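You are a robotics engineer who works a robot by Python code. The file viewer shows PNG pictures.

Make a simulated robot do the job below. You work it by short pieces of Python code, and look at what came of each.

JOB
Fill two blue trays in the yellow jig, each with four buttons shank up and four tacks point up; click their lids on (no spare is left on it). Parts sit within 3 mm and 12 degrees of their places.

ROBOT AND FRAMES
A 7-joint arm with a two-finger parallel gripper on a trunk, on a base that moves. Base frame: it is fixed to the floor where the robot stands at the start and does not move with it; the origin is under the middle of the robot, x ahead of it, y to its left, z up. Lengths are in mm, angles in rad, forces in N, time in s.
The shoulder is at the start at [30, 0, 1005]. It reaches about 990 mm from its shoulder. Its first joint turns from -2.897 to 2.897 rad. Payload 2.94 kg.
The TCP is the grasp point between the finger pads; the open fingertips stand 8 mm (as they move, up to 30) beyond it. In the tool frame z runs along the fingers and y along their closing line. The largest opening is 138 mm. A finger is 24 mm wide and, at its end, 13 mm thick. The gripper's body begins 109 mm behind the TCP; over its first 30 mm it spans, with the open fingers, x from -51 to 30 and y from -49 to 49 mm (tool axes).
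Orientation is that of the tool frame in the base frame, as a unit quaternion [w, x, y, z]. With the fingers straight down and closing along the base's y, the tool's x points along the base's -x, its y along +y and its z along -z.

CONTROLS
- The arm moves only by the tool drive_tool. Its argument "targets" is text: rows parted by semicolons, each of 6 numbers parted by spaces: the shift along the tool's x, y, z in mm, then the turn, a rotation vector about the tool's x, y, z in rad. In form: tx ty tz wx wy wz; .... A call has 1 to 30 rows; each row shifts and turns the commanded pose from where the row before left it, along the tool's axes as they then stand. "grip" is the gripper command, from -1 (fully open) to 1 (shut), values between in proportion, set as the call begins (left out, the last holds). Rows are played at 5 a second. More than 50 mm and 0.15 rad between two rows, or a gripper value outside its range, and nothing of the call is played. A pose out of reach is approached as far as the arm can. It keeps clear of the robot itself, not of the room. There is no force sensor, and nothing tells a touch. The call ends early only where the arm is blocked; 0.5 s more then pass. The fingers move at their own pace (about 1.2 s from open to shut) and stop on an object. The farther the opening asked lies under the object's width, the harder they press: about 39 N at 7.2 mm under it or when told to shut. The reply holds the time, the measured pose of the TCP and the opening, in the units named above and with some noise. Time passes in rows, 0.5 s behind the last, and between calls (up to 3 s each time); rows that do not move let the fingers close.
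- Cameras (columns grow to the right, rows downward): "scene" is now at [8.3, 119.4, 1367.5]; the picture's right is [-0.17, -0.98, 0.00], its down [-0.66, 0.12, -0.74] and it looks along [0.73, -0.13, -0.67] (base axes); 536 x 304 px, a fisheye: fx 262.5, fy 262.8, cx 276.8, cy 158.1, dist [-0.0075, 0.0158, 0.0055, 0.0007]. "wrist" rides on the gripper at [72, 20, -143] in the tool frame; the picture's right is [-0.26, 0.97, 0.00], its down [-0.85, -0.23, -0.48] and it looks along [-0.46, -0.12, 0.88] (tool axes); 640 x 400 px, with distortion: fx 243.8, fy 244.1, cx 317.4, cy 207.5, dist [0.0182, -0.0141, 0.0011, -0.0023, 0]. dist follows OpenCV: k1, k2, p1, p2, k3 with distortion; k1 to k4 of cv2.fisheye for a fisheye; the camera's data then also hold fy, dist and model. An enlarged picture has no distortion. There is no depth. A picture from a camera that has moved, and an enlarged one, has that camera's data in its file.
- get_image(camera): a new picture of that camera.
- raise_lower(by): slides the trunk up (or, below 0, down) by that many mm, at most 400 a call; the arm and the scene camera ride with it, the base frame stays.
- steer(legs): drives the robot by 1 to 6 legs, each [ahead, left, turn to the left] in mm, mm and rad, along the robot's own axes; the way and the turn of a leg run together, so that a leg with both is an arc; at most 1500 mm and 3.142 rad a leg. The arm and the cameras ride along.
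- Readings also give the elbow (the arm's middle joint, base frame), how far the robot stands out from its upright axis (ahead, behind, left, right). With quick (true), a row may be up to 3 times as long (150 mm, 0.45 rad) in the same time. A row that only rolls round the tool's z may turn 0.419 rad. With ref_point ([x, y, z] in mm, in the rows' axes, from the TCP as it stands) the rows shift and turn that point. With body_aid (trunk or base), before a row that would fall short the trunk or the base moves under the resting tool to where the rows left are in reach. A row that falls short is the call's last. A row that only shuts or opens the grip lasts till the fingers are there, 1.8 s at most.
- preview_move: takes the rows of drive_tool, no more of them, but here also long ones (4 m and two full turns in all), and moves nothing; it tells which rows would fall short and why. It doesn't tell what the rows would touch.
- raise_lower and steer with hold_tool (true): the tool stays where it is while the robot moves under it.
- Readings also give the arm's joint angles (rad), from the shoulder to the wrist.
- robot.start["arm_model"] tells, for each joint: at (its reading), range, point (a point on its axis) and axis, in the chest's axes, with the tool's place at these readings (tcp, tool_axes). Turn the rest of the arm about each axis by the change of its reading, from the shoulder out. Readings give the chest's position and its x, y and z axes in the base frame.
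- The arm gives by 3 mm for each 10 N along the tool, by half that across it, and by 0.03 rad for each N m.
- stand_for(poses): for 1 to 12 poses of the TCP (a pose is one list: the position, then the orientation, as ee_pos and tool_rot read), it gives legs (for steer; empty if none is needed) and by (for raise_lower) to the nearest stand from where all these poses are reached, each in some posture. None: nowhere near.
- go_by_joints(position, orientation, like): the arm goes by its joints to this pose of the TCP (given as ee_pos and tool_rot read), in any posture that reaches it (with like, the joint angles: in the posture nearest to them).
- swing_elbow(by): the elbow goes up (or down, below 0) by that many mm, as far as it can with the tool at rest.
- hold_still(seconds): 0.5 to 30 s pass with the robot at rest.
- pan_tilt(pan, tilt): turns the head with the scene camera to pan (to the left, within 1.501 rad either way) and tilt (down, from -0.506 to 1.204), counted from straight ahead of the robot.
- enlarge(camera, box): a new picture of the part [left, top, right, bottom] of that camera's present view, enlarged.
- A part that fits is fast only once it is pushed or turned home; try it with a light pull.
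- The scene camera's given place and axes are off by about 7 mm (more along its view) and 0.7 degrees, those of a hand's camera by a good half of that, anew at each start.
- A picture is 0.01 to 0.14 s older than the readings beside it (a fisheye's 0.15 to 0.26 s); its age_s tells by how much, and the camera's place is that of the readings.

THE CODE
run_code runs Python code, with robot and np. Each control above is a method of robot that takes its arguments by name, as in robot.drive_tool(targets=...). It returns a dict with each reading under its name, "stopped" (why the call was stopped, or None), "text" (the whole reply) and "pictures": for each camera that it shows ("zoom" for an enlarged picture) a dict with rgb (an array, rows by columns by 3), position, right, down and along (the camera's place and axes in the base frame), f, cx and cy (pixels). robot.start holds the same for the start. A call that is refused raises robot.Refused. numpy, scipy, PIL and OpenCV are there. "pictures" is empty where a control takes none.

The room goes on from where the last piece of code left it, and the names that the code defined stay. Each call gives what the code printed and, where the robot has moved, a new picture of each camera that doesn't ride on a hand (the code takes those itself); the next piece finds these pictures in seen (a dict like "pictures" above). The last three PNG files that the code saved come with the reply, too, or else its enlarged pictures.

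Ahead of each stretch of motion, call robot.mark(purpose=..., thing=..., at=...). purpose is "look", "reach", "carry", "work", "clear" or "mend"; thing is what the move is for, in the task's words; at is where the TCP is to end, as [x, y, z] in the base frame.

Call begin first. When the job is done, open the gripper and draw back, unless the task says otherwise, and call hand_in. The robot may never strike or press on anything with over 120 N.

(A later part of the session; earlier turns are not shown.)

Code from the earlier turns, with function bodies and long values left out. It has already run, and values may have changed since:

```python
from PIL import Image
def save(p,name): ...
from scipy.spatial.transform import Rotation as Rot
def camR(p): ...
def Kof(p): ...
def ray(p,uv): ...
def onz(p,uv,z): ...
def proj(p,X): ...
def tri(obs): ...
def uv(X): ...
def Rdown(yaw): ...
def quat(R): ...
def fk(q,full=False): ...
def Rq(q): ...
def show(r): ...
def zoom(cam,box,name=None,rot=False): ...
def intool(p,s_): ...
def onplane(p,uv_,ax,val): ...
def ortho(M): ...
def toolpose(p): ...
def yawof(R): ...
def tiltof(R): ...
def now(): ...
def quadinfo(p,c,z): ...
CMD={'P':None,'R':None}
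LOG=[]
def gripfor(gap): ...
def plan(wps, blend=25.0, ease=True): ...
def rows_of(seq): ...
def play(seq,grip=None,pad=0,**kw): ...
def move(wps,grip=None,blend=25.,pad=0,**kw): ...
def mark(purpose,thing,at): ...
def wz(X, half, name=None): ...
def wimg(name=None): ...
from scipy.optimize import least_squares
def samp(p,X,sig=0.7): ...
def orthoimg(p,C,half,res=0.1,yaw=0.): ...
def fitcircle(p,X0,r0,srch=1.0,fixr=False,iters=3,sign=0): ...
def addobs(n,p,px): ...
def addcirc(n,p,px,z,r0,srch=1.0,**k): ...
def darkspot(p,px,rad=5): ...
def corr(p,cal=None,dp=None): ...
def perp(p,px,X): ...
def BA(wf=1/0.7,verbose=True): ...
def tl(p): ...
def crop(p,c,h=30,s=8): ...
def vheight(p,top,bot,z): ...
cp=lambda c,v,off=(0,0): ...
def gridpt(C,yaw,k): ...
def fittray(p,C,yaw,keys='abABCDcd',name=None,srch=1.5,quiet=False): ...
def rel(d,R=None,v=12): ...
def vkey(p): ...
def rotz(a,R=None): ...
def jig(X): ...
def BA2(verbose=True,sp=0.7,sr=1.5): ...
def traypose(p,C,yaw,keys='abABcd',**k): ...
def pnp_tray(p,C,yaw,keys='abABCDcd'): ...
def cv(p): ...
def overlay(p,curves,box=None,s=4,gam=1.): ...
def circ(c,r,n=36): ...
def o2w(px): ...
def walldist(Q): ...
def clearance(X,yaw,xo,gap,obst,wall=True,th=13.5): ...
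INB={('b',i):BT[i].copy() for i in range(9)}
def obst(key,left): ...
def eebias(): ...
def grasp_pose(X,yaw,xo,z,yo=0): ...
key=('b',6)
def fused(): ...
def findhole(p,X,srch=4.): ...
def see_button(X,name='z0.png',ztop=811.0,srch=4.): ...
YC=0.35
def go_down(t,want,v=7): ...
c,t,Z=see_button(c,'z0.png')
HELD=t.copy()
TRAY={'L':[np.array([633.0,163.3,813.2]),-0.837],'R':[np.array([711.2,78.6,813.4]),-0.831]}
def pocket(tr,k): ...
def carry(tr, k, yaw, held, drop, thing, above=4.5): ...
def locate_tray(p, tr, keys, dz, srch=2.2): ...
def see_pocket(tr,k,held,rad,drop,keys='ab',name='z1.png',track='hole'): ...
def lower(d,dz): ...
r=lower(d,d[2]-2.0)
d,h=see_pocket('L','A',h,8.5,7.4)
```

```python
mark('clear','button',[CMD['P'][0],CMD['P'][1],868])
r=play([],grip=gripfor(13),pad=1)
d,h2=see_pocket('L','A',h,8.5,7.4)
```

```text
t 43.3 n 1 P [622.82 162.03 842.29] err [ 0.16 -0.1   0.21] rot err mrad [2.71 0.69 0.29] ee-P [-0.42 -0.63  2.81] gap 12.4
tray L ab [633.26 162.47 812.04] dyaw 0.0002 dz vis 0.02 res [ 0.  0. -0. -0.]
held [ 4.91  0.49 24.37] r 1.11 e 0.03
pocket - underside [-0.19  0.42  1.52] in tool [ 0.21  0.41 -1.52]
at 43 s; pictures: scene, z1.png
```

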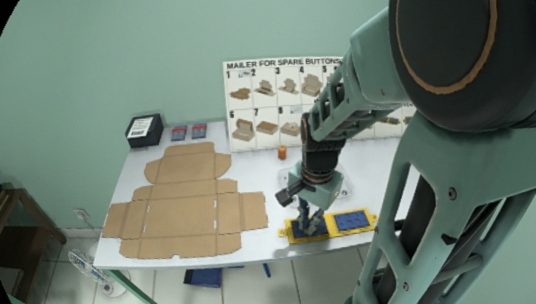

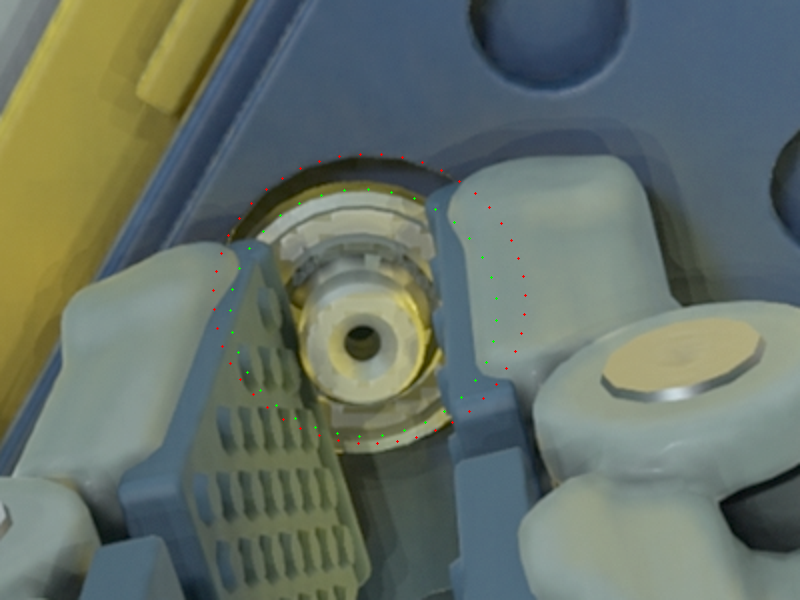

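```python
PLACED={'L':{'A':'b'},'R':{}}
def best_yaw(key,xo,gap,pref,need=4.5,lo=-1.9,hi=2.6):
    ys=np.arange(lo,hi,0.05);ob=obst(key,INB);c=np.array([min(clearance(INB[key],y_+e_,xo,gap,ob) for e_ in(-.01,.01)) for y_ in ys])
    sc=np.minimum(c,need)-0.9*np.abs(ys-pref)+0.03*np.minimum(c,10);i=sc.argmax();print(key,'yaw %.2f clearance %.1f'%(ys[i],c[i]));return float(ys[i]),c[i]
def place_clear(tr,k,yaw,xo,gap):
    ob=[(pocket(tr,a),4.4 if v=='b' else 1.9) for a,v in PLACED[tr].items()]
    return clearance(pocket(tr,k),yaw,xo,gap,ob,wall=False)
def tiles(names,out):
    ims=[Image.open(n).convert('RGB') for n in names];ims=[i.resize((int(i.width*400/i.height),400)) for i in ims]
    rows=[ims[i:i+2] for i in range(0,len(ims),2)];W_=max(sum(i.width for i in r_) for r_ in rows);o=Image.new('RGB',(W_,400*len(rows)))
    for j,r_ in enumerate(rows):
        x_=0
        for i in r_: o.paste(i,(x_,400*j));x_+=i.width
    o.save(out)
import os;os.makedirs('/tmp/im',exist_ok=True)
def reach(key,yaw,xo,z,gap,thing,yo=0,zend=835.5):
    P_,R_=grasp_pose(INB[key],yaw,xo,z,yo);P_=P_-[0,1.2,0];p=CMD['P']
    mark('reach',thing,[P_[0],P_[1],zend])
    g=None if abs(LOG[-1]['r']['finger_gap']-gap)<1.5 else gripfor(gap)
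    return move([((p[0],p[1],866),CMD['R'],20),((P_[0],P_[1],868),R_,42),(P_,R_,13)],grip=g,blend=16)
def pick_button(i,yaw,xo=5.5,yo=0):
    global HELD
    key=('b',i)
    r=reach(key,yaw,xo,847,13,'button',yo);assert not r['stopped']
    c,t,Z=see_button(INB[key],'/tmp/im/a.png');assert np.hypot(t[0]-xo,t[1]-YC-yo)<3.5,'far off'
    r=go_down(t,(xo,YC+yo,23.8));assert not r['stopped']
    c,t,Z=see_button(c,'/tmp/im/b.png',srch=2.5);assert abs(t[0]-xo)<2 and abs(t[1]-YC)<2.4 and 22.3<t[2]<25.6,'off at the grasp'
    r=play([],grip=gripfor(3.5),pad=1);assert 6.5<r['finger_gap']<8.5,'gap'
    HELD=np.array([t[0],YC,t[2]+0.2]);del INB[key]
def place_button(tr,k,yaw,keys='ab',track='hole'):
    print('place clearance %.1f'%place_clear(tr,k,yaw,HELD[0],13))
    r=carry(tr,k,yaw,HELD,8.0,'button',above=3.5);assert not r['stopped'] and r['finger_gap']>6
    d,h=see_pocket(tr,k,HELD,8.5,7.4,keys,'/tmp/im/c.png',track);assert np.hypot(d[0],d[1])<3.5 and abs(h[0]-HELD[0])<1,'pocket far off'
    r=lower(d,d[2]-1.6)
    d,h=see_pocket(tr,k,h,8.5,7.4,keys,'/tmp/im/d.png',track)
    tiles(['/tmp/im/%s.png'%a for a in 'abcd'],'z0.png')
    assert np.hypot(d[0],d[1])<1.3 and d[2]>0.4,'not seated'
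    mark('clear','button',[CMD['P'][0],CMD['P'][1],866])
    r=play([],grip=gripfor(13),pad=1);PLACED[tr][k]='b'
    P,R=now();wz(pocket(tr,k),54,'z1.png')
yaw,c=best_yaw(('b',7),5.5,13,-0.05)
pick_button(7,yaw);place_button('L','B',-0.05)
```

```text
('b', 7) yaw -0.65 clearance 5.1
t 45.5 n 9 P [825.34 214.37 845.55] err [-1.02  2.15 -1.45] rot err mrad [0.62 2.39 6.16] ee-P [-0.74 -0.57  1.85] gap 12.8
hole [821.88 217.92 810.3 ] r 1.12 e 0.03 shank [821.83 218.01] r 3.99 e 0.03 dz 0.70 in tool [ 4.82  0.79 35.26]
t 46.4 n 3 P [827.22 214.09 835.84] err [0.05 1.93 0.31] rot err mrad [2.55 0.09 7.01] ee-P [-0.32  1.71 -0.74] gap 12.4
hole [822.37 217.32 811.6 ] r 1.12 e 0.04 shank [822.32 217.41] r 3.94 e 0.03 dz -0.60 in tool [ 5.78 -0.37 24.26]
t 47.2 n 1 P [827.66 216.05 836.12] err [0.49 3.89 0.59] rot err mrad [ 1.28  0.02 -0.86] ee-P [-0.86 -0.25 -1.12] gap 7.5
place clearance 5.0
t 49.5 n 9 P [639.14 179.98 848.07] err [-0.42  2.99 -1.09] rot err mrad [-3.49 -1.23  2.18] ee-P [-0.64  0.12  1.13] gap 7.5
tray L ab [633.78 162.47 812.97] dyaw 0.0036 dz vis 0.11 res [-0.01  0.03  0.01 -0.03]
held [ 5.57  0.39 24.46] r 1.09 e 0.04
pocket - underside [ 0.89 -2.52 -3.24] in tool [-1.01 -2.47  3.25]
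t 50.2 n 3 P [639.39 175.7  845.03] err [-1.06  1.23  0.71] rot err mrad [-1.78  0.2   0.44] ee-P [0.11 0.2  0.77] gap 7.5
tray L ab [633.46 162.   813.35] dyaw 0.0033 dz vis 0.31 res [ 0.01  0.05 -0.01 -0.05]
held [ 5.58  0.4  24.46] r 1.09 e 0.03
pocket - underside [0.45 1.21 0.17] in tool [-0.39  1.23 -0.17]
Traceback (most recent call last):
  File "code57", line 43, in <module>
    pick_button(7,yaw);place_button('L','B',-0.05)
                       ~~~~~~~~~~~~^^^^^^^^^^^^^^^
  File "code57", line 38, in place_button
    assert np.hypot(d[0],d[1])<1.3 and d[2]>0.4,'not seated'
           ^^^^^^^^^^^^^^^^^^^^^^^^^^^^^^^^^^^^
AssertionError: not seated
at 54 s; pictures: scene, c.png, d.png, z0.png
```

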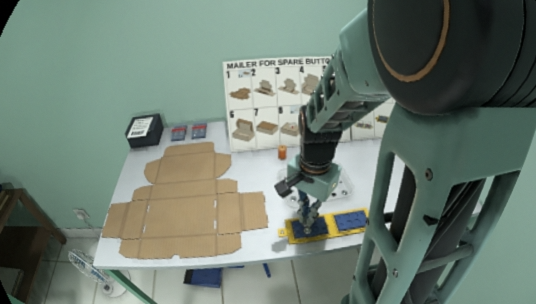

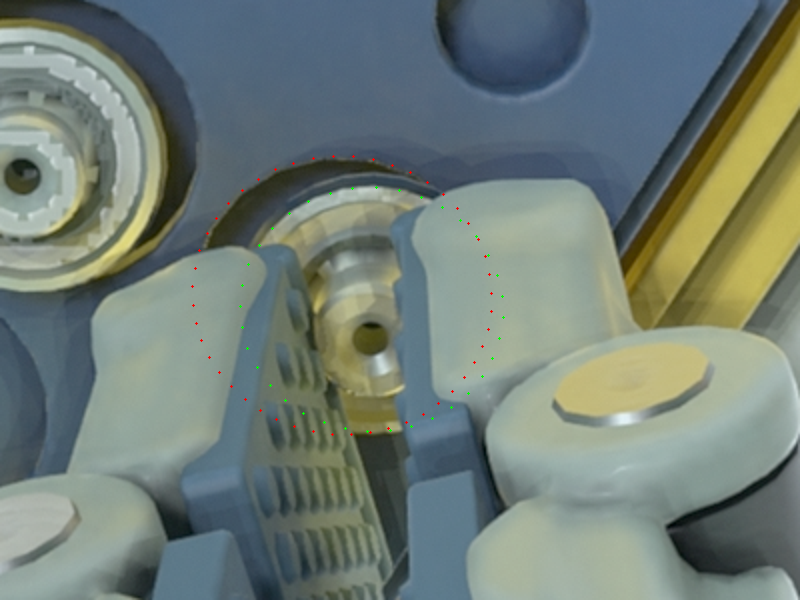

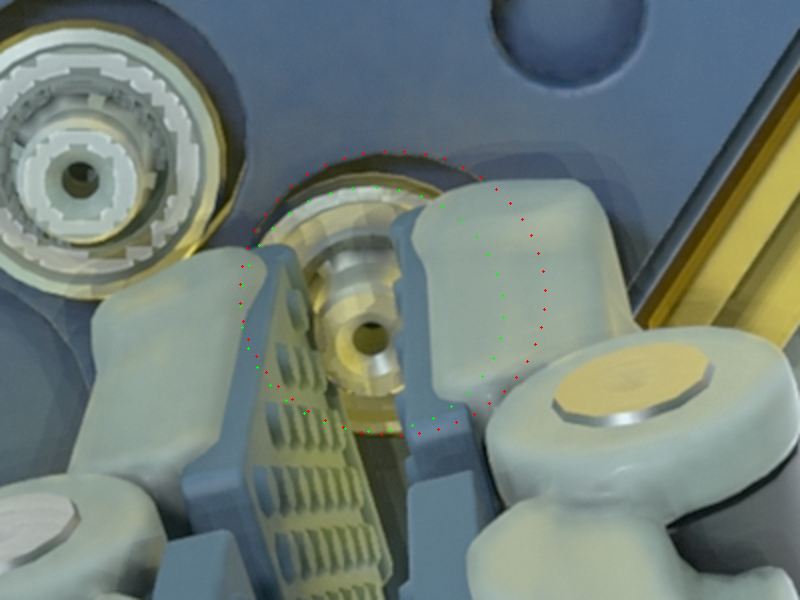

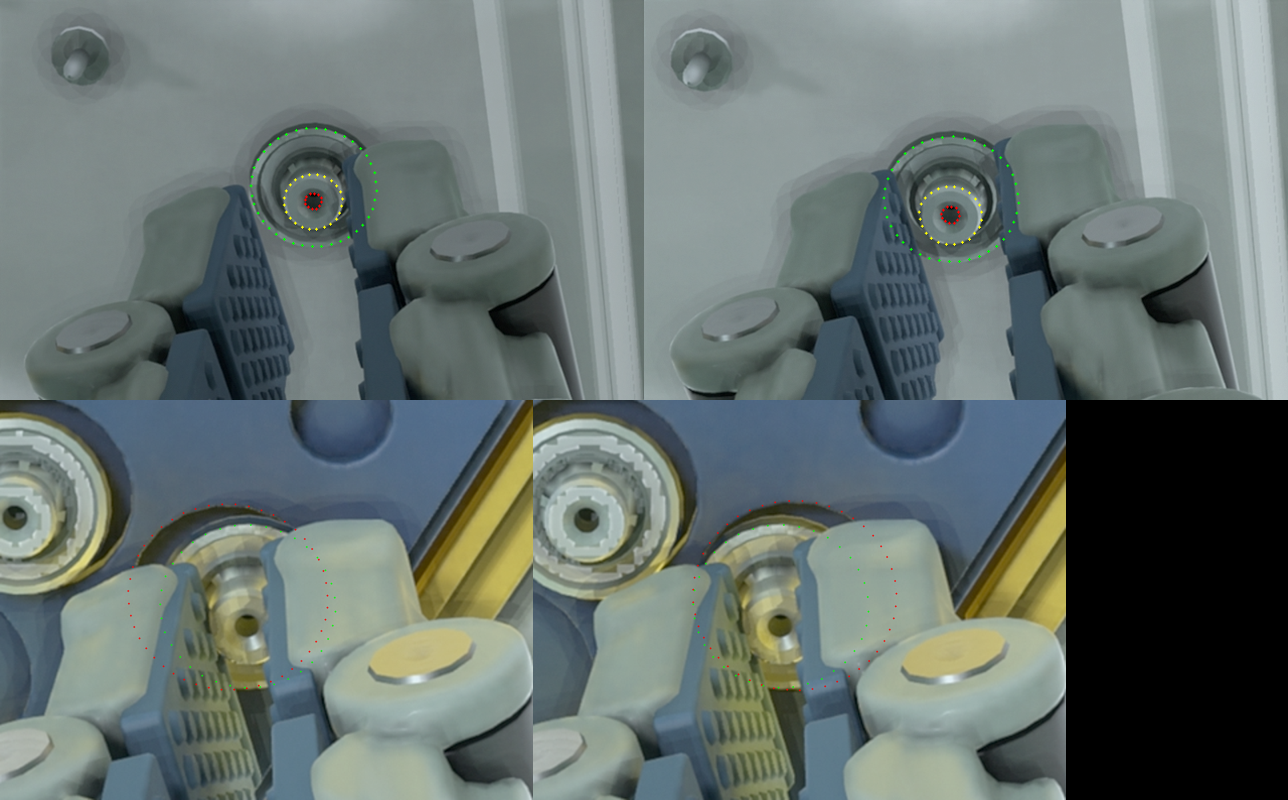

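```python
def fused():
    l=LOG[-1];ee=np.array(l['r']['ee_pos']);P,R=now()
    z=(5*(l['cP'][2]+0.2)+2*P[2]+4*(ee[2]-0.28))/11
    return P,R,z-P[2]
TRAY['L'][0][2]=813.0
d,h=see_pocket('L','B',HELD,8.5,7.4,'ab','/tmp/im/c.png')
r=play([(CMD['P']+[0.3,0.8,-0.8],CMD['R']),(CMD['P']+[0.35,0.9,-1.6],CMD['R'])])
d,h=see_pocket('L','B',HELD,8.5,7.4,'ab','z0.png')
if np.hypot(d[0],d[1])<1.4 and d[2]>0.6:
    mark('clear','button',[CMD['P'][0],CMD['P'][1],866])
    r=play([],grip=gripfor(13),pad=1);PLACED['L']['B']='b'
    d,h=see_pocket('L','B',HELD,8.5,7.4,'ab','z1.png')
```

```text
tray L ab [633.45 161.99 813.35] dyaw 0.0031 dz vis 0.29 res [ 0.01  0.05 -0.01 -0.05]
held [ 5.59  0.4  24.46] r 1.09 e 0.04
pocket - underside [0.46 1.2  0.17] in tool [-0.4   1.22 -0.17]
t 57.3 n 2 P [639.97 176.24 843.51] err [-0.83  0.87  0.79] rot err mrad [-2.35  0.63  2.13] ee-P [0.43 1.06 0.69] gap 7.5
tray L ab [633.36 161.86 813.25] dyaw 0.0041 dz vis 0.12 res [-0.01  0.04  0.01 -0.04]
held [ 5.56  0.39 24.46] r 1.08 e 0.04
pocket - underside [-0.34  0.55  1.59] in tool [ 0.37  0.53 -1.59]
t 59.0 n 1 P [640.36 176.53 843.36] err [-0.44  1.16  0.64] rot err mrad [-1.87 -0.19  1.03] ee-P [ 2.54 -0.63 -1.46] gap 12.8
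tray L ab [632.51 162.78 813.92] dyaw 0.0048 dz vis 0.09 res [-0.02  0.04  0.02 -0.04]
held [ 6.71  0.8  24.46] r 1.10 e 0.04
pocket - underside [-0.47  0.72  2.42] in tool [ 0.5   0.69 -2.43]
at 59 s; pictures: scene, c.png, z0.png, z1.png
```

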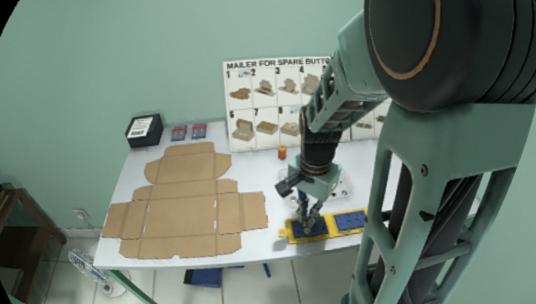

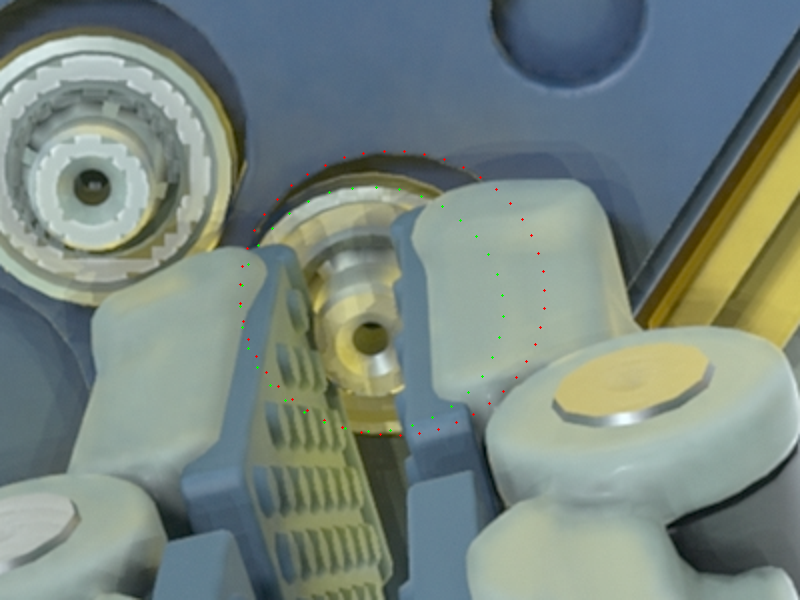

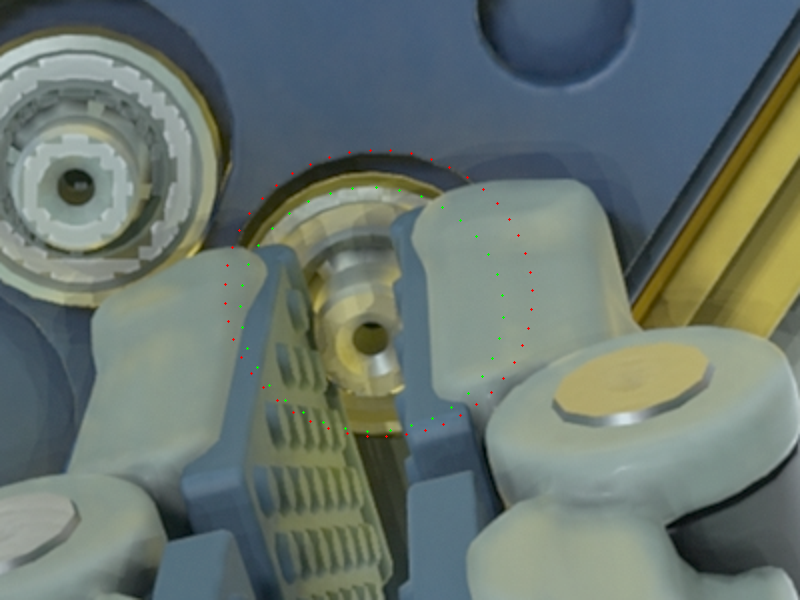

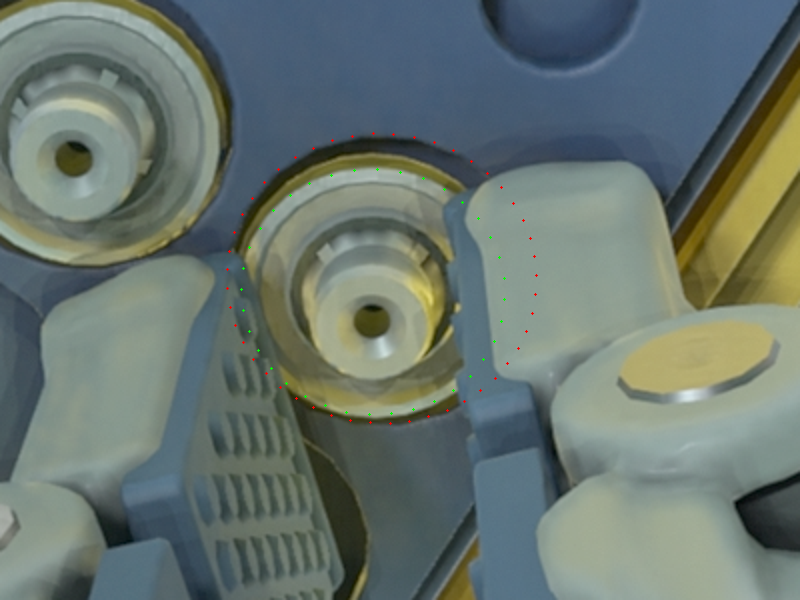

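```python
ims=[]
for i in range(4):
    Z=wz(pocket('L','A'),54);P,R=now()
    c,_,_=findhole(Z,pocket('L','A')+[0,0,6.5],3);c2,_,_=findhole(Z,pocket('L','B')+[0,0,6.5],3);print(c,c2,P)
    ims.append(Z['rgb'][60:330,200:520])
Image.fromarray(np.vstack([np.hstack(ims[:2]),np.hstack(ims[2:])])).resize((1280,1080),Image.BICUBIC).save('z0.png')
```

```text
[617.83 163.67 819.5 ] [633.54 177.72 819.5 ] [640.36 176.53 843.36]
[617.83 163.67 819.5 ] [633.55 177.72 819.5 ] [640.36 176.53 843.36]
[617.84 163.67 819.5 ] [633.55 177.72 819.5 ] [640.36 176.53 843.36]
[617.83 163.67 819.5 ] [633.54 177.72 819.5 ] [640.36 176.53 843.36]
at 59 s; pictures: z0.png
```

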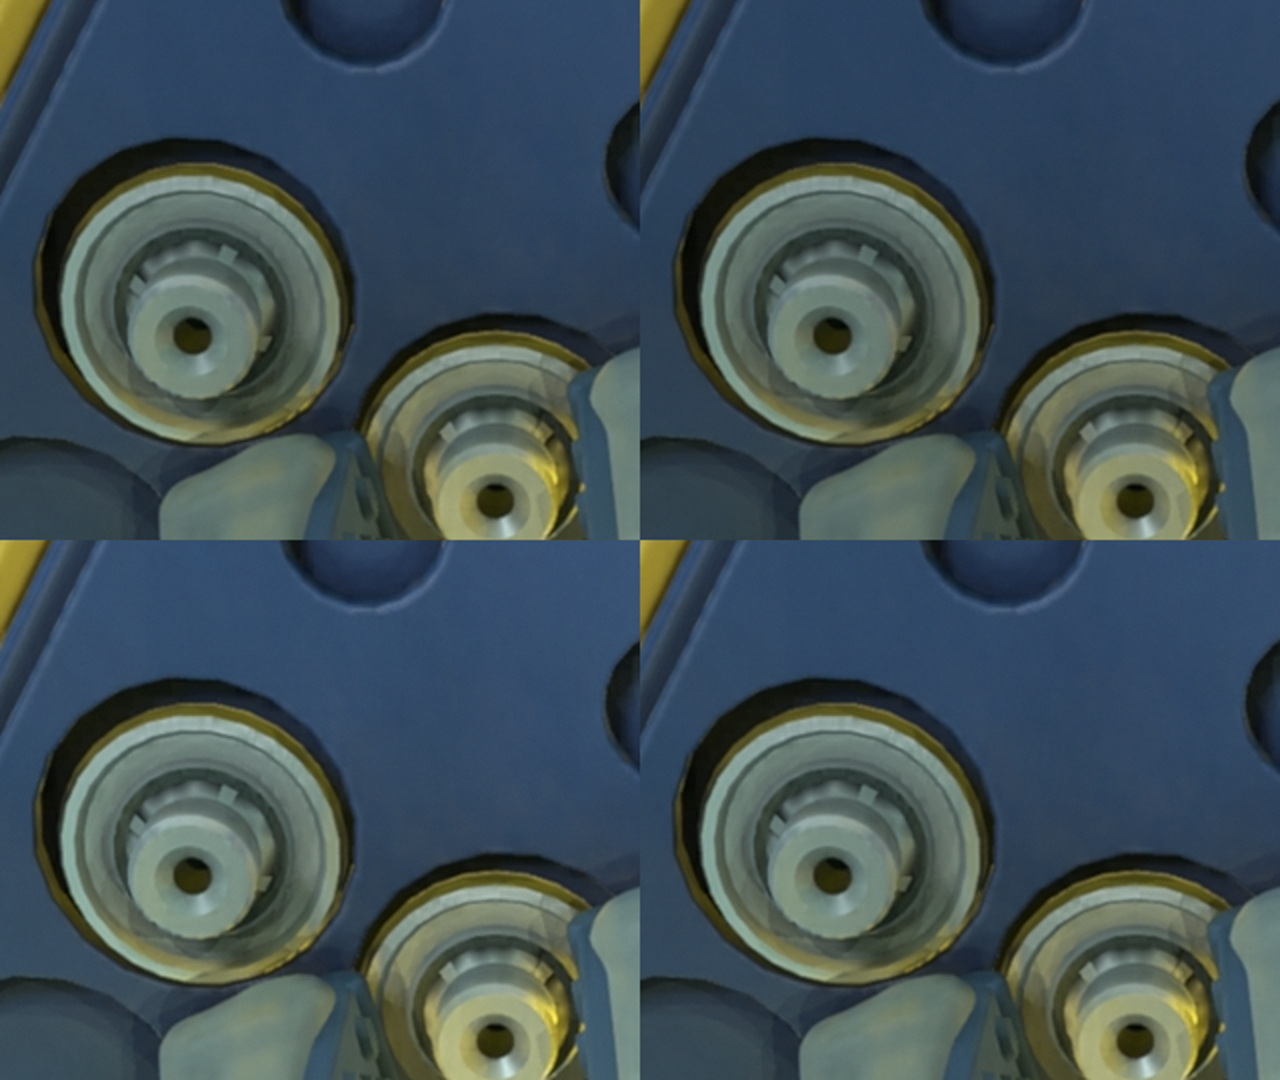

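```python
def place_button(tr,k,yaw,keys='ab',track='hole'):
    print('place clearance %.1f'%place_clear(tr,k,yaw,HELD[0],13))
    r=carry(tr,k,yaw,HELD,8.0,'button',above=3.5);assert not r['stopped'] and r['finger_gap']>6
    d,h=see_pocket(tr,k,HELD,8.5,7.4,keys,'/tmp/im/c.png',track);assert np.hypot(d[0],d[1])<3.5 and abs(h[0]-HELD[0])<1,'pocket far off'
    r=lower(d*0.85,d[2]-1.7)
    d,h=see_pocket(tr,k,h,8.5,7.4,keys,'/tmp/im/d.png',track)
    tiles(['/tmp/im/%s.png'%a for a in 'abcd'],'z0.png')
    assert np.hypot(d[0],d[1])<1.3 and d[2]>0.5,'not seated'
    release(tr,k,'b',13)
def release(tr,k,kind,gap):
    mark('clear','button' if kind=='b' else 'tack',[CMD['P'][0],CMD['P'][1],866])
    r=play([],grip=gripfor(gap),pad=1);PLACED[tr][k]=kind
    wz(pocket(tr,k),54,'z1.png')
yaw,c=best_yaw(('b',4),5.5,13,-0.05)
pick_button(4,yaw);place_button('L','C',-0.05)
```

```text
('b', 4) yaw 0.30 clearance 4.6
t 61.0 n 8 P [783.25 239.22 848.53] err [0.41 0.62 1.53] rot err mrad [ 3.11 -0.37  0.1 ] ee-P [0.15 0.88 0.17] gap 12.8
hole [777.81 237.73 811.65] r 1.07 e 0.03 shank [777.73 237.75] r 3.96 e 0.03 dz -0.65 in tool [ 5.68  0.08 36.88]
t 61.8 n 3 P [783.63 239.17 834.37] err [0.89 0.88 0.45] rot err mrad [ 0.89 -0.94  0.96] ee-P [-1.63  1.53  0.73] gap 12.8
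hole [778.13 237.77 810.95] r 1.10 e 0.03 shank [778.06 237.81] r 3.95 e 0.02 dz 0.05 in tool [ 5.7   0.28 23.41]
t 62.6 n 1 P [783.63 239.17 834.27] err [0.89 0.88 0.35] rot err mrad [ 0.89 -0.94  0.96] ee-P [-1.73  1.53  0.83] gap 7.7
place clearance 4.8
t 64.8 n 8 P [639.77 146.86 848.27] err [1.9  0.93 0.16] rot err mrad [-0.13  0.42  5.01] ee-P [-0.77  1.04  0.93] gap 7.7
tray L ab [634.77 161.86 813.26] dyaw 0.0065 dz vis 0.51 res [ 0.02  0.09 -0.02 -0.09]
held [ 5.41  0.33 23.61] r 1.09 e 0.02
pocket - underside [-0.3  -1.12 -4.  ] in tool [ 0.25 -1.13  4.  ]
t 65.6 n 3 P [637.88 145.74 842.02] err [ 0.27  0.76 -0.39] rot err mrad [ 0.94 -0.57  3.91] ee-P [1.12 0.66 1.38] gap 7.7
tray L ab [633.33 161.78 812.84] dyaw 0.0048 dz vis 0.51 res [ 0.03  0.08 -0.03 -0.08]
held [ 5.46  0.32 23.61] r 1.10 e 0.03
pocket - underside [ 0.14 -0.1   1.84] in tool [-0.15 -0.09 -1.84]
t 66.2 n 1 P [637.78 145.69 842.21] err [ 0.17  0.71 -0.2 ] rot err mrad [ 1.16 -0.54  4.14] ee-P [1.12 0.71 1.29] gap 13.1
at 66 s; pictures: scene, d.png, z0.png, z1.png
```

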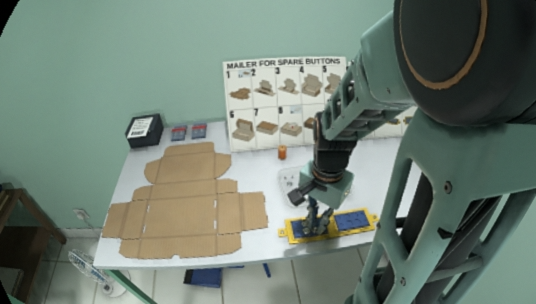

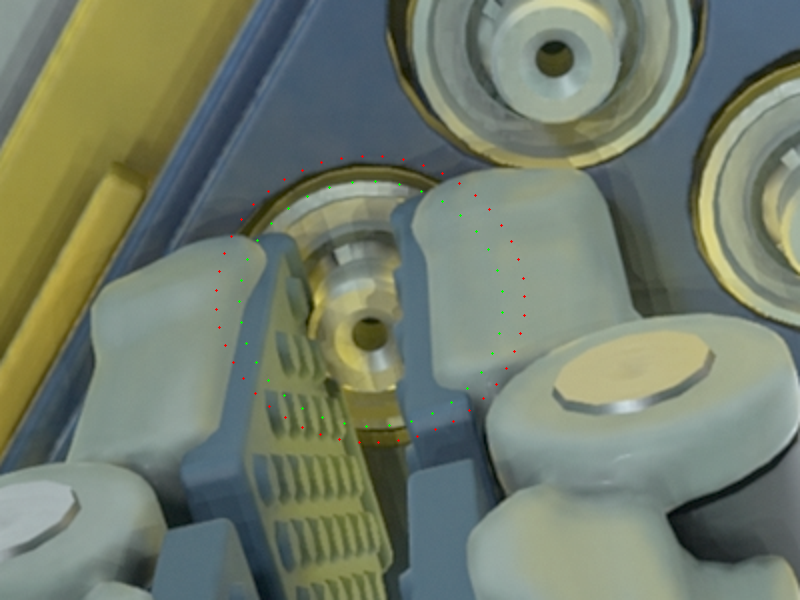

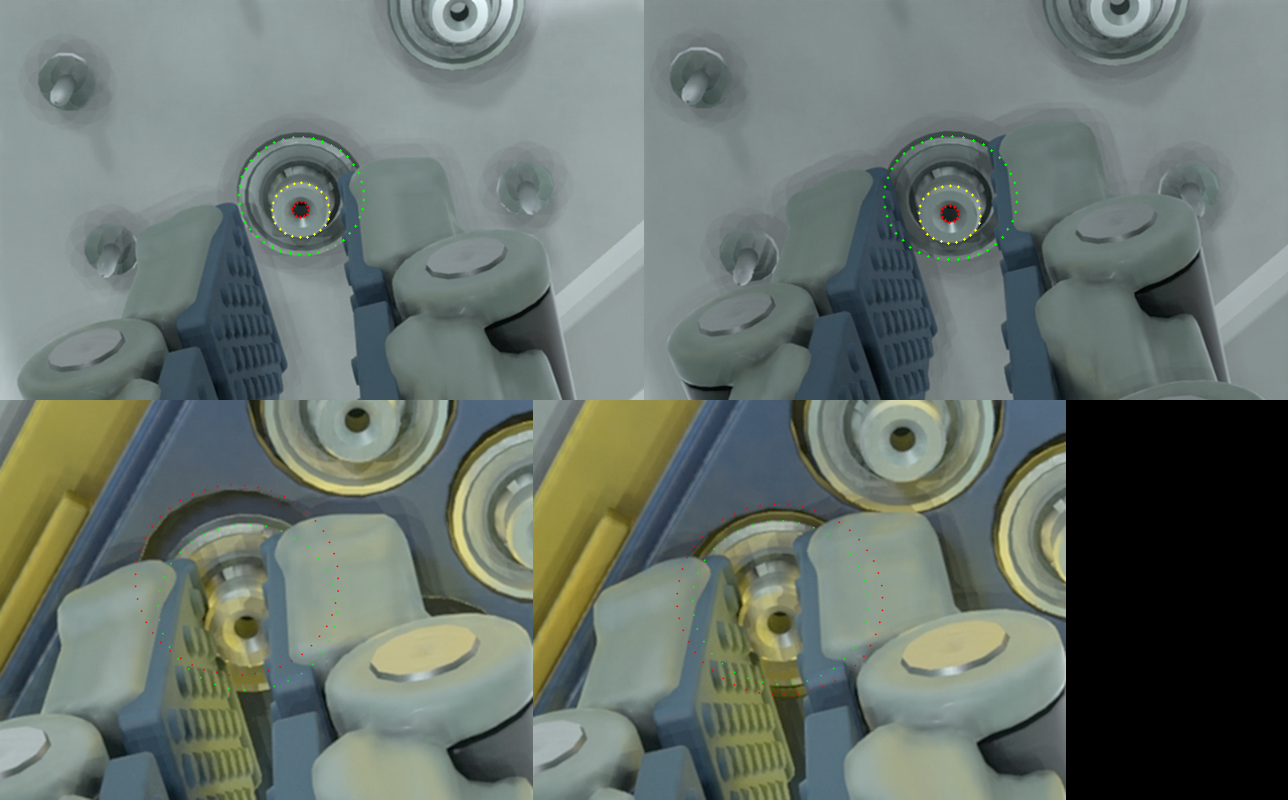

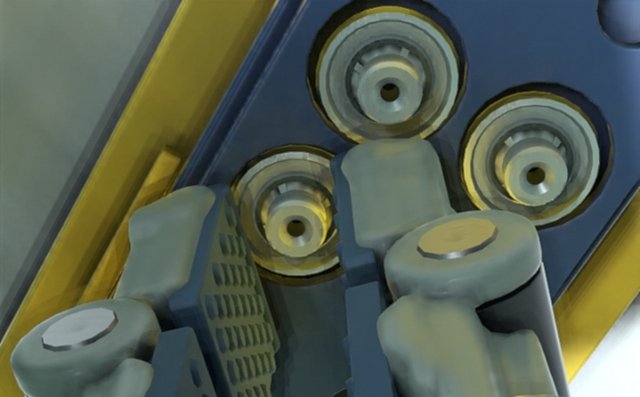

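```python
def visible(q,P,R,X,gap,held=None,rad=0,zh=0):
    o=R.T@(q['position']-P);Xt=(X-P)@R;ok=np.ones(len(X),bool)
    for z in (27.5,20,10,0,-10):
        f=(z-o[2])/(Xt[:,2]-o[2]);a=o+(Xt-o)*f[:,None];y_=np.abs(a[:,1]-YC)
        ok&=~((np.abs(a[:,0])<(13 if z>5 else 17))&(y_>gap/2-1)&(y_<gap/2+(15 if z>5 else 24)))
    if held is not None:
        for z in zh:
            f=(z-o[2])/(Xt[:,2]-o[2]);a=o+(Xt-o)*f[:,None];ok&=np.hypot(a[:,0]-held[0],a[:,1]-held[1])>rad+0.75
    return ok
def arc_refine(Z,P,R,X,r0,gap,held,rad,zh):
    q=corr(Z);ang=np.linspace(0,2*np.pi,90,endpoint=False);D=np.c_[np.cos(ang),np.sin(ang),0*ang]
    ok=visible(q,P,R,X+D*r0,gap,held,rad,zh)&(D@R[:,0]>0.2)
    if ok.sum()<8: print('arc hidden');return X
    D=D[ok];rr=np.arange(-0.8,0.81,0.04);I=samp(q,X+D[:,None,:]*(r0+rr)[None,:,None]);g=np.linalg.norm(np.gradient(np.log(I+15),axis=1),axis=2)
    e=rr[g.argmax(1)];so=least_squares(lambda x:np.r_[(D[:,:2]@x-e)/0.25,x/0.35],[0,0],loss='cauchy')
    print('arc n %d shift'%ok.sum(),so.x,'med res %.2f'%(0.25*np.median(abs(so.fun[:-2]))))
    return X+np.r_[so.x,0]
def see_pocket(tr,k,held,rad,drop,keys='ab',name='z1.png',track='hole'):
    P,R,dz=fused();X=pocket(tr,k)
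    ctr=np.mean([pocket(tr,a) for a in keys+k],0)
    T=wz(ctr,80);C,yaw=locate_tray(T,tr,keys,dz);X=gridpt(C,yaw,k)
    Z=wz(P+R@held,54);h=np.array(held,float)
    if track=='hole':
        c,r_,e=findhole(Z,P+R@h,1.5);h=R.T@(c-P);print('held',h,'r %.2f e %.2f'%(r_,e))
    r0=10 if k.isupper() else 5
    X=arc_refine(Z,P,R,X,r0,LOG[-1]['r']['finger_gap'],h,rad,[h[2]+drop,h[2]+drop-(3 if k.isupper() else 1)])
    under=P+R@(h+[0,0,drop]);d=X-under
    print('pocket - underside',d,'in tool',R.T@d)
    if name: Image.fromarray(overlay(corr(Z),[(circ(X,r0,48),(255,0,0)),(circ(under+[0,0,2.9 if k.isupper() else 0.8],rad,36),(0,255,0))],(120,40,520,340),2,0.7)).save(name)
    return d,h
TRAY['L'][1]=-0.833;TRAY['L'][0][:2]=[633.4,162.6]
yaw,c=best_yaw(('b',3),5.5,13,-0.05)
pick_button(3,yaw);place_button('L','D',-0.05)
```

```text
('b', 3) yaw -0.05 clearance 5.2
t 68.3 n 8 P [756.72 256.16 845.42] err [ 0.67  0.43 -1.58] rot err mrad [-0.16 -0.19  3.57] ee-P [ 0.98 -0.06  2.08] gap 13.1
hole [749.92 257.41 809.53] r 1.08 e 0.03 shank [749.89 257.45] r 3.96 e 0.03 dz 1.47 in tool [ 6.85  0.94 35.88]
t 69.1 n 3 P [755.42 256.42 834.97] err [0.69 0.03 0.05] rot err mrad [ 1.   -1.34  4.92] ee-P [0.08 1.98 0.63] gap 13.1
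hole [750.21 256.23 810.81] r 1.09 e 0.03 shank [750.16 256.26] r 3.95 e 0.02 dz 0.19 in tool [ 5.22 -0.45 24.16]
t 69.8 n 1 P [755.44 256.55 835.08] err [0.72 0.17 0.16] rot err mrad [ 1.24 -1.54  4.93] ee-P [0.06 1.95 0.62] gap 7.2
place clearance 4.3
t 71.7 n 8 P [653.59 159.85 849.56] err [-0.55 -0.2   0.7 ] rot err mrad [ 1.92 -0.01  3.45] ee-P [-0.99 -0.05  0.54] gap 7.2
tray L ab [633.98 162.55 813.2 ] dyaw 0.0025 dz vis 0.07 res [-0.01  0.02  0.01 -0.02]
held [ 5.16  0.4  24.36] r 1.09 e 0.03
arc n 24 shift [ 0.62 -0.07] med res 0.04
pocket - underside [ 1.68  1.23 -4.6 ] in tool [-1.62  1.3   4.6 ]
t 72.7 n 3 P [656.29 161.71 845.58] err [0.72 0.62 3.02] rot err mrad [ 1.21 -2.89  3.02] ee-P [-0.09  0.39  0.52] gap 7.2
tray L ab [634.43 162.71 813.47] dyaw 0.0009 dz vis -0.72 res [-0.08 -0.06  0.08  0.06]
held [ 5.15  0.39 24.36] r 1.10 e 0.03
arc n 30 shift [0.48 0.1 ] med res 0.04
pocket - underside [-0.8  -0.29 -0.34] in tool [ 0.79 -0.33  0.33]
Traceback (most recent call last):
  File "code61", line 34, in <module>
    pick_button(3,yaw);place_button('L','D',-0.05)
                       ~~~~~~~~~~~~^^^^^^^^^^^^^^^
  File "code60", line 9, in place_button
    assert np.hypot(d[0],d[1])<1.3 and d[2]>0.5,'not seated'
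           ^^^^^^^^^^^^^^^^^^^^^^^^^^^^^^^^^^^^
AssertionError: not seated
at 73 s; pictures: scene, c.png, d.png, z0.png
```

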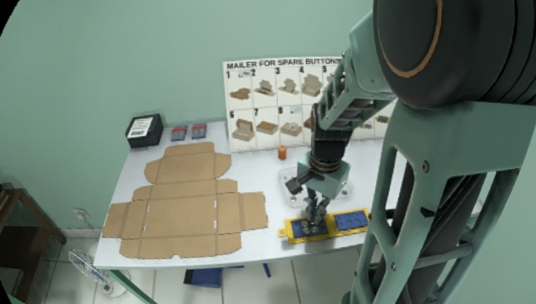

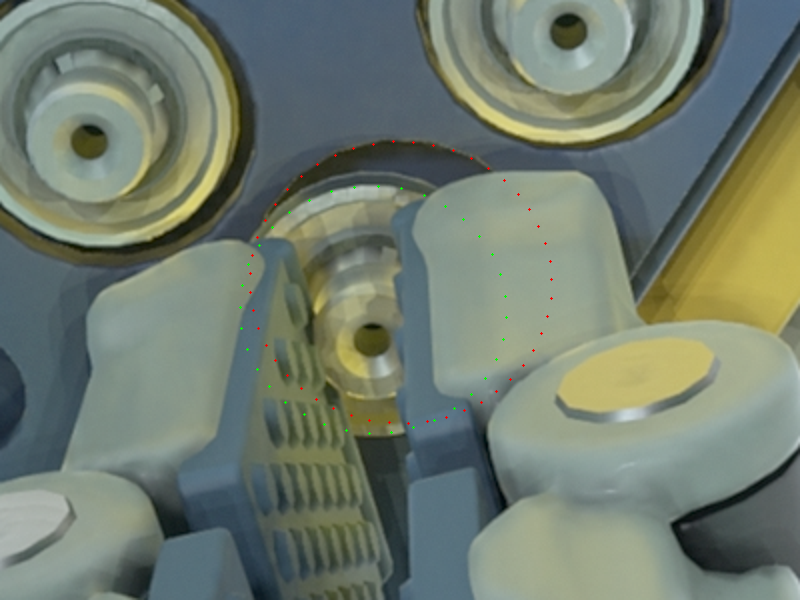

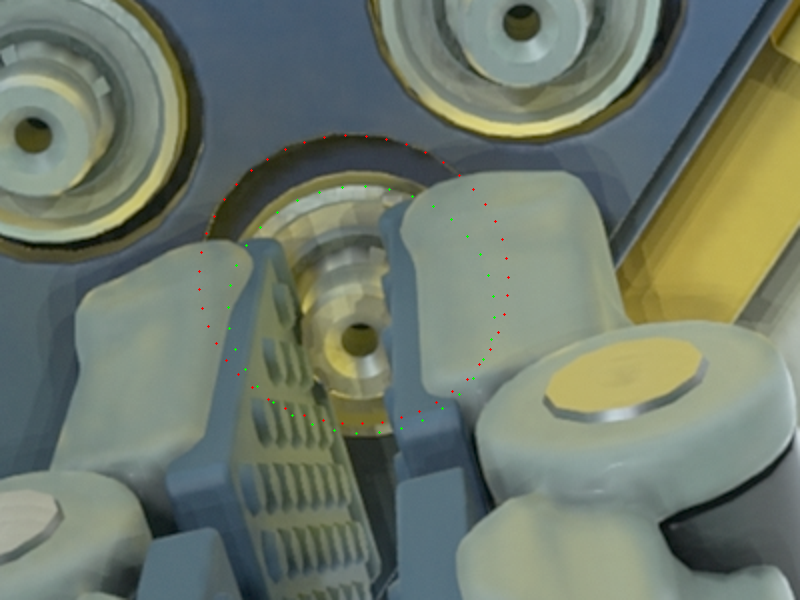

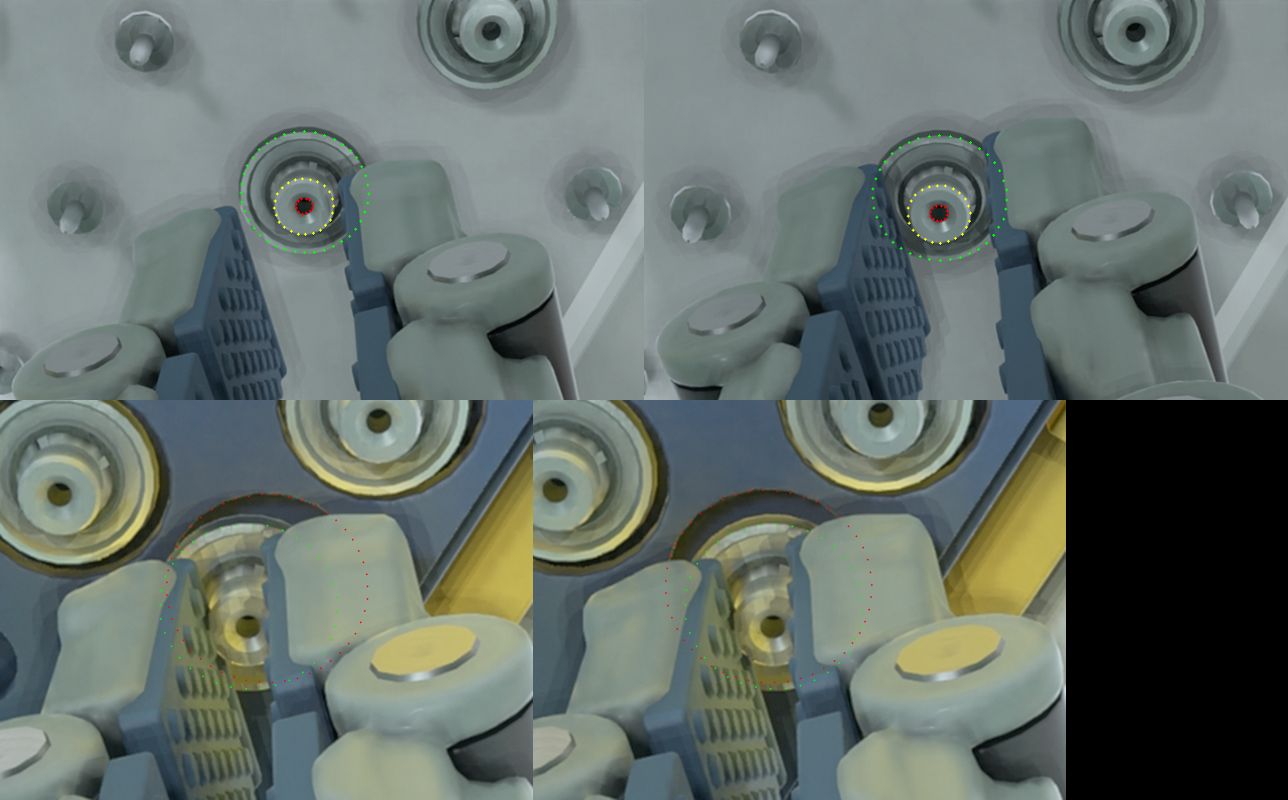

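```python
mark('mend','button',CMD['P']+[-0.9,-0.3,0.5])
p=CMD['P'].copy();dd=np.array([-1.0,-0.3,0])
r=play([(p+[0,0,2.8]+0.4*dd,CMD['R']),(p+dd+[0,0,2.8],CMD['R']),(p+dd+[0,0,0.6],CMD['R'])])
d,h=see_pocket('L','D',HELD,8.5,7.4,'ab','z0.png')
```

```text
t 73.7 n 3 P [654.22 160.85 843.87] err [-0.35  0.05  0.71] rot err mrad [ 0.18 -0.99  2.75] ee-P [1.28 2.55 0.23] gap 7.2
tray L ab [633.   162.21 812.81] dyaw 0.0005 dz vis -0.43 res [-0.05 -0.04  0.05  0.04]
held [ 5.16  0.39 24.36] r 1.09 e 0.03
arc n 26 shift [ 0.58 -0.03] med res 0.05
pocket - underside [-0.   -0.03  0.71] in tool [ 0.   -0.03 -0.71]
at 74 s; pictures: scene, z0.png
```

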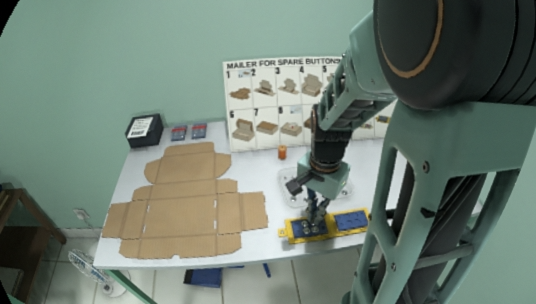

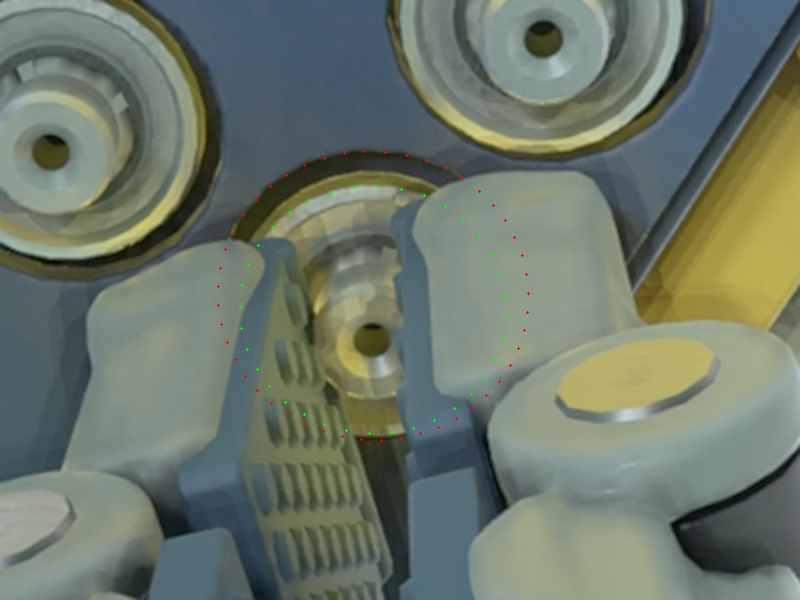

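```python
mark('clear','button',[CMD['P'][0],CMD['P'][1],866])
r=play([(CMD['P']+[0,0,-0.5],CMD['R'])],grip=gripfor(13));PLACED['L']['D']='b'
wz(pocket('L','D')+[-10,0,0],60,'z1.png')
GAIN=0.6
def go_down(t,want,v=7,gain=GAIN):
    d=CMD['R']@(np.array(t)-np.array(want))*gain;d[2]=-(t[2]-want[2])
    n=max(2,int(np.ceil(abs(d[2])/v))+1);fz=np.array({2:[.6,1],3:[.35,.8,1],4:[.25,.6,.88,1]}.get(n,np.linspace(1/n,1,n)));fx=np.array([0.8]+[1.]*(n-1))
    return play([(CMD['P']+d*[a,a,b],CMD['R']) for a,b in zip(fx,fz)])
key=('b',5)
for xo in (-3,-4.5,-6):
    for yo in (0,1,-1):
        print(xo,yo,[round(clearance(INB[key]-Rdown(y_)[:,1]*yo,y_,xo,13,obst(key,INB)),1) for y_ in (0.7,0.75,0.8,0.85,0.9,0.95)])
```

```text
t 74.3 n 1 P [654.21 160.84 843.86] err [-0.36  0.04  1.2 ] rot err mrad [ 0.16 -0.96  2.7 ] ee-P [1.29 2.56 0.24] gap 12.5
-3 0 [np.float64(0.1), np.float64(0.8), np.float64(1.3), np.float64(1.7), np.float64(1.0), np.float64(0.0)]
-3 1 [np.float64(0.2), np.float64(1.1), np.float64(2.0), np.float64(1.9), np.float64(0.9), np.float64(-0.1)]
-3 -1 [np.float64(-0.8), np.float64(-0.2), np.float64(0.3), np.float64(0.7), np.float64(1.0), np.float64(0.1)]
-4.5 0 [np.float64(0.2), np.float64(0.8), np.float64(1.3), np.float64(1.7), np.float64(2.1), np.float64(1.5)]
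-4.5 1 [np.float64(1.2), np.float64(1.8), np.float64(2.3), np.float64(2.7), np.float64(2.4), np.float64(1.4)]
-4.5 -1 [np.float64(-0.8), np.float64(-0.2), np.float64(0.3), np.float64(0.7), np.float64(1.1), np.float64(1.4)]
-6 0 [np.float64(0.2), np.float64(0.8), np.float64(1.3), np.float64(1.7), np.float64(2.1), np.float64(2.4)]
-6 1 [np.float64(1.2), np.float64(1.8), np.float64(2.3), np.float64(2.7), np.float64(3.1), np.float64(2.9)]
-6 -1 [np.float64(-0.8), np.float64(-0.2), np.float64(0.3), np.float64(0.7), np.float64(1.1), np.float64(1.4)]
at 74 s; pictures: scene, z1.png
```

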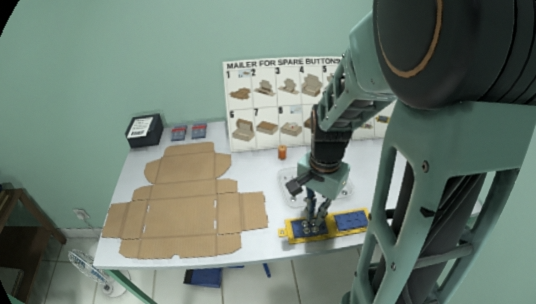

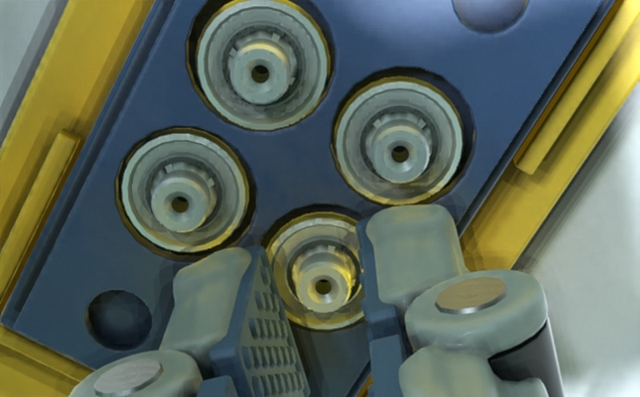

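```python
key=('b',5);xo=-5.5;yo=0.6
r=reach(key,0.87,xo,847,12.5,'button',yo)
c,t,Z=see_button(INB[key],'z0.png')
```

```text
t 77.0 n 11 P [795.2  254.53 847.16] err [0.07 0.44 0.16] rot err mrad [-1.11 -1.79  4.16] ee-P [-0.2   0.67 -0.06] gap 12.5
hole [798.33 259.3  811.11] r 1.08 e 0.03 shank [798.29 259.24] r 3.94 e 0.05 dz -0.11 in tool [-5.66  0.74 36.06]
at 77 s; pictures: scene, z0.png
```

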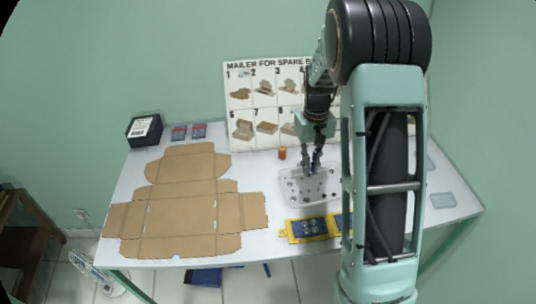

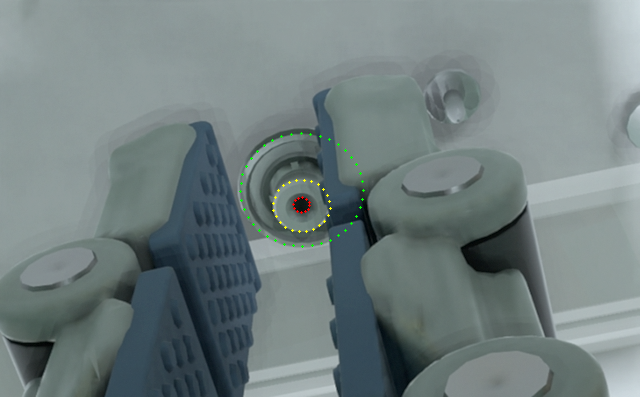

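```python
P,R=now();print('t3 in tool',R.T@(onz(corr(Z),(453,97),804)-P))
r=go_down(t,(xo,YC+yo,23.9))
c,t,Z=see_button(c,'/tmp/im/b.png',srch=2.5);assert abs(t[0]-xo)<2 and abs(t[1]-YC)<2.4 and 22.3<t[2]<25.6,'off at the grasp'
r=play([],grip=gripfor(3.5),pad=1);assert 6.5<r['finger_gap']<8.5,'gap'
HELD=np.array([t[0]-0.1,YC,t[2]+0.2]);del INB[key]
TRAY['R'][0]=np.array([711.5,78.2,813.2])
r=carry('R','A',0.6,HELD,8.0,'button',above=3.5)
wz(TRAY['R'][0],100,'z0.png');wz(pocket('R','A'),54,'z1.png');Image.open('/tmp/im/b.png').save('z2.png')
```

```text
t3 in tool [ 1.44 23.85 43.11]
t 77.9 n 3 P [795.36 255.22 834.98] err [0.07 1.14 0.13] rot err mrad [ 1.3  -0.38  4.86] ee-P [1.04 0.58 0.52] gap 12.5
hole [797.86 259.49 810.88] r 1.09 e 0.04 shank [797.83 259.44] r 3.94 e 0.03 dz 0.12 in tool [-4.85  0.81 24.1 ]
t 78.5 n 1 P [795.36 255.24 835.08] err [0.07 1.16 0.24] rot err mrad [ 1.44 -0.39  4.85] ee-P [1.04 0.56 0.52] gap 7.7
t 80.8 n 9 P [692.81  74.19 850.07] err [ 0.74 -0.43  1.07] rot err mrad [-0.74  0.18  3.53] ee-P [-0.81  1.71 -0.17] gap 7.7
at 81 s; pictures: scene, z0.png, z1.png, z2.png
```

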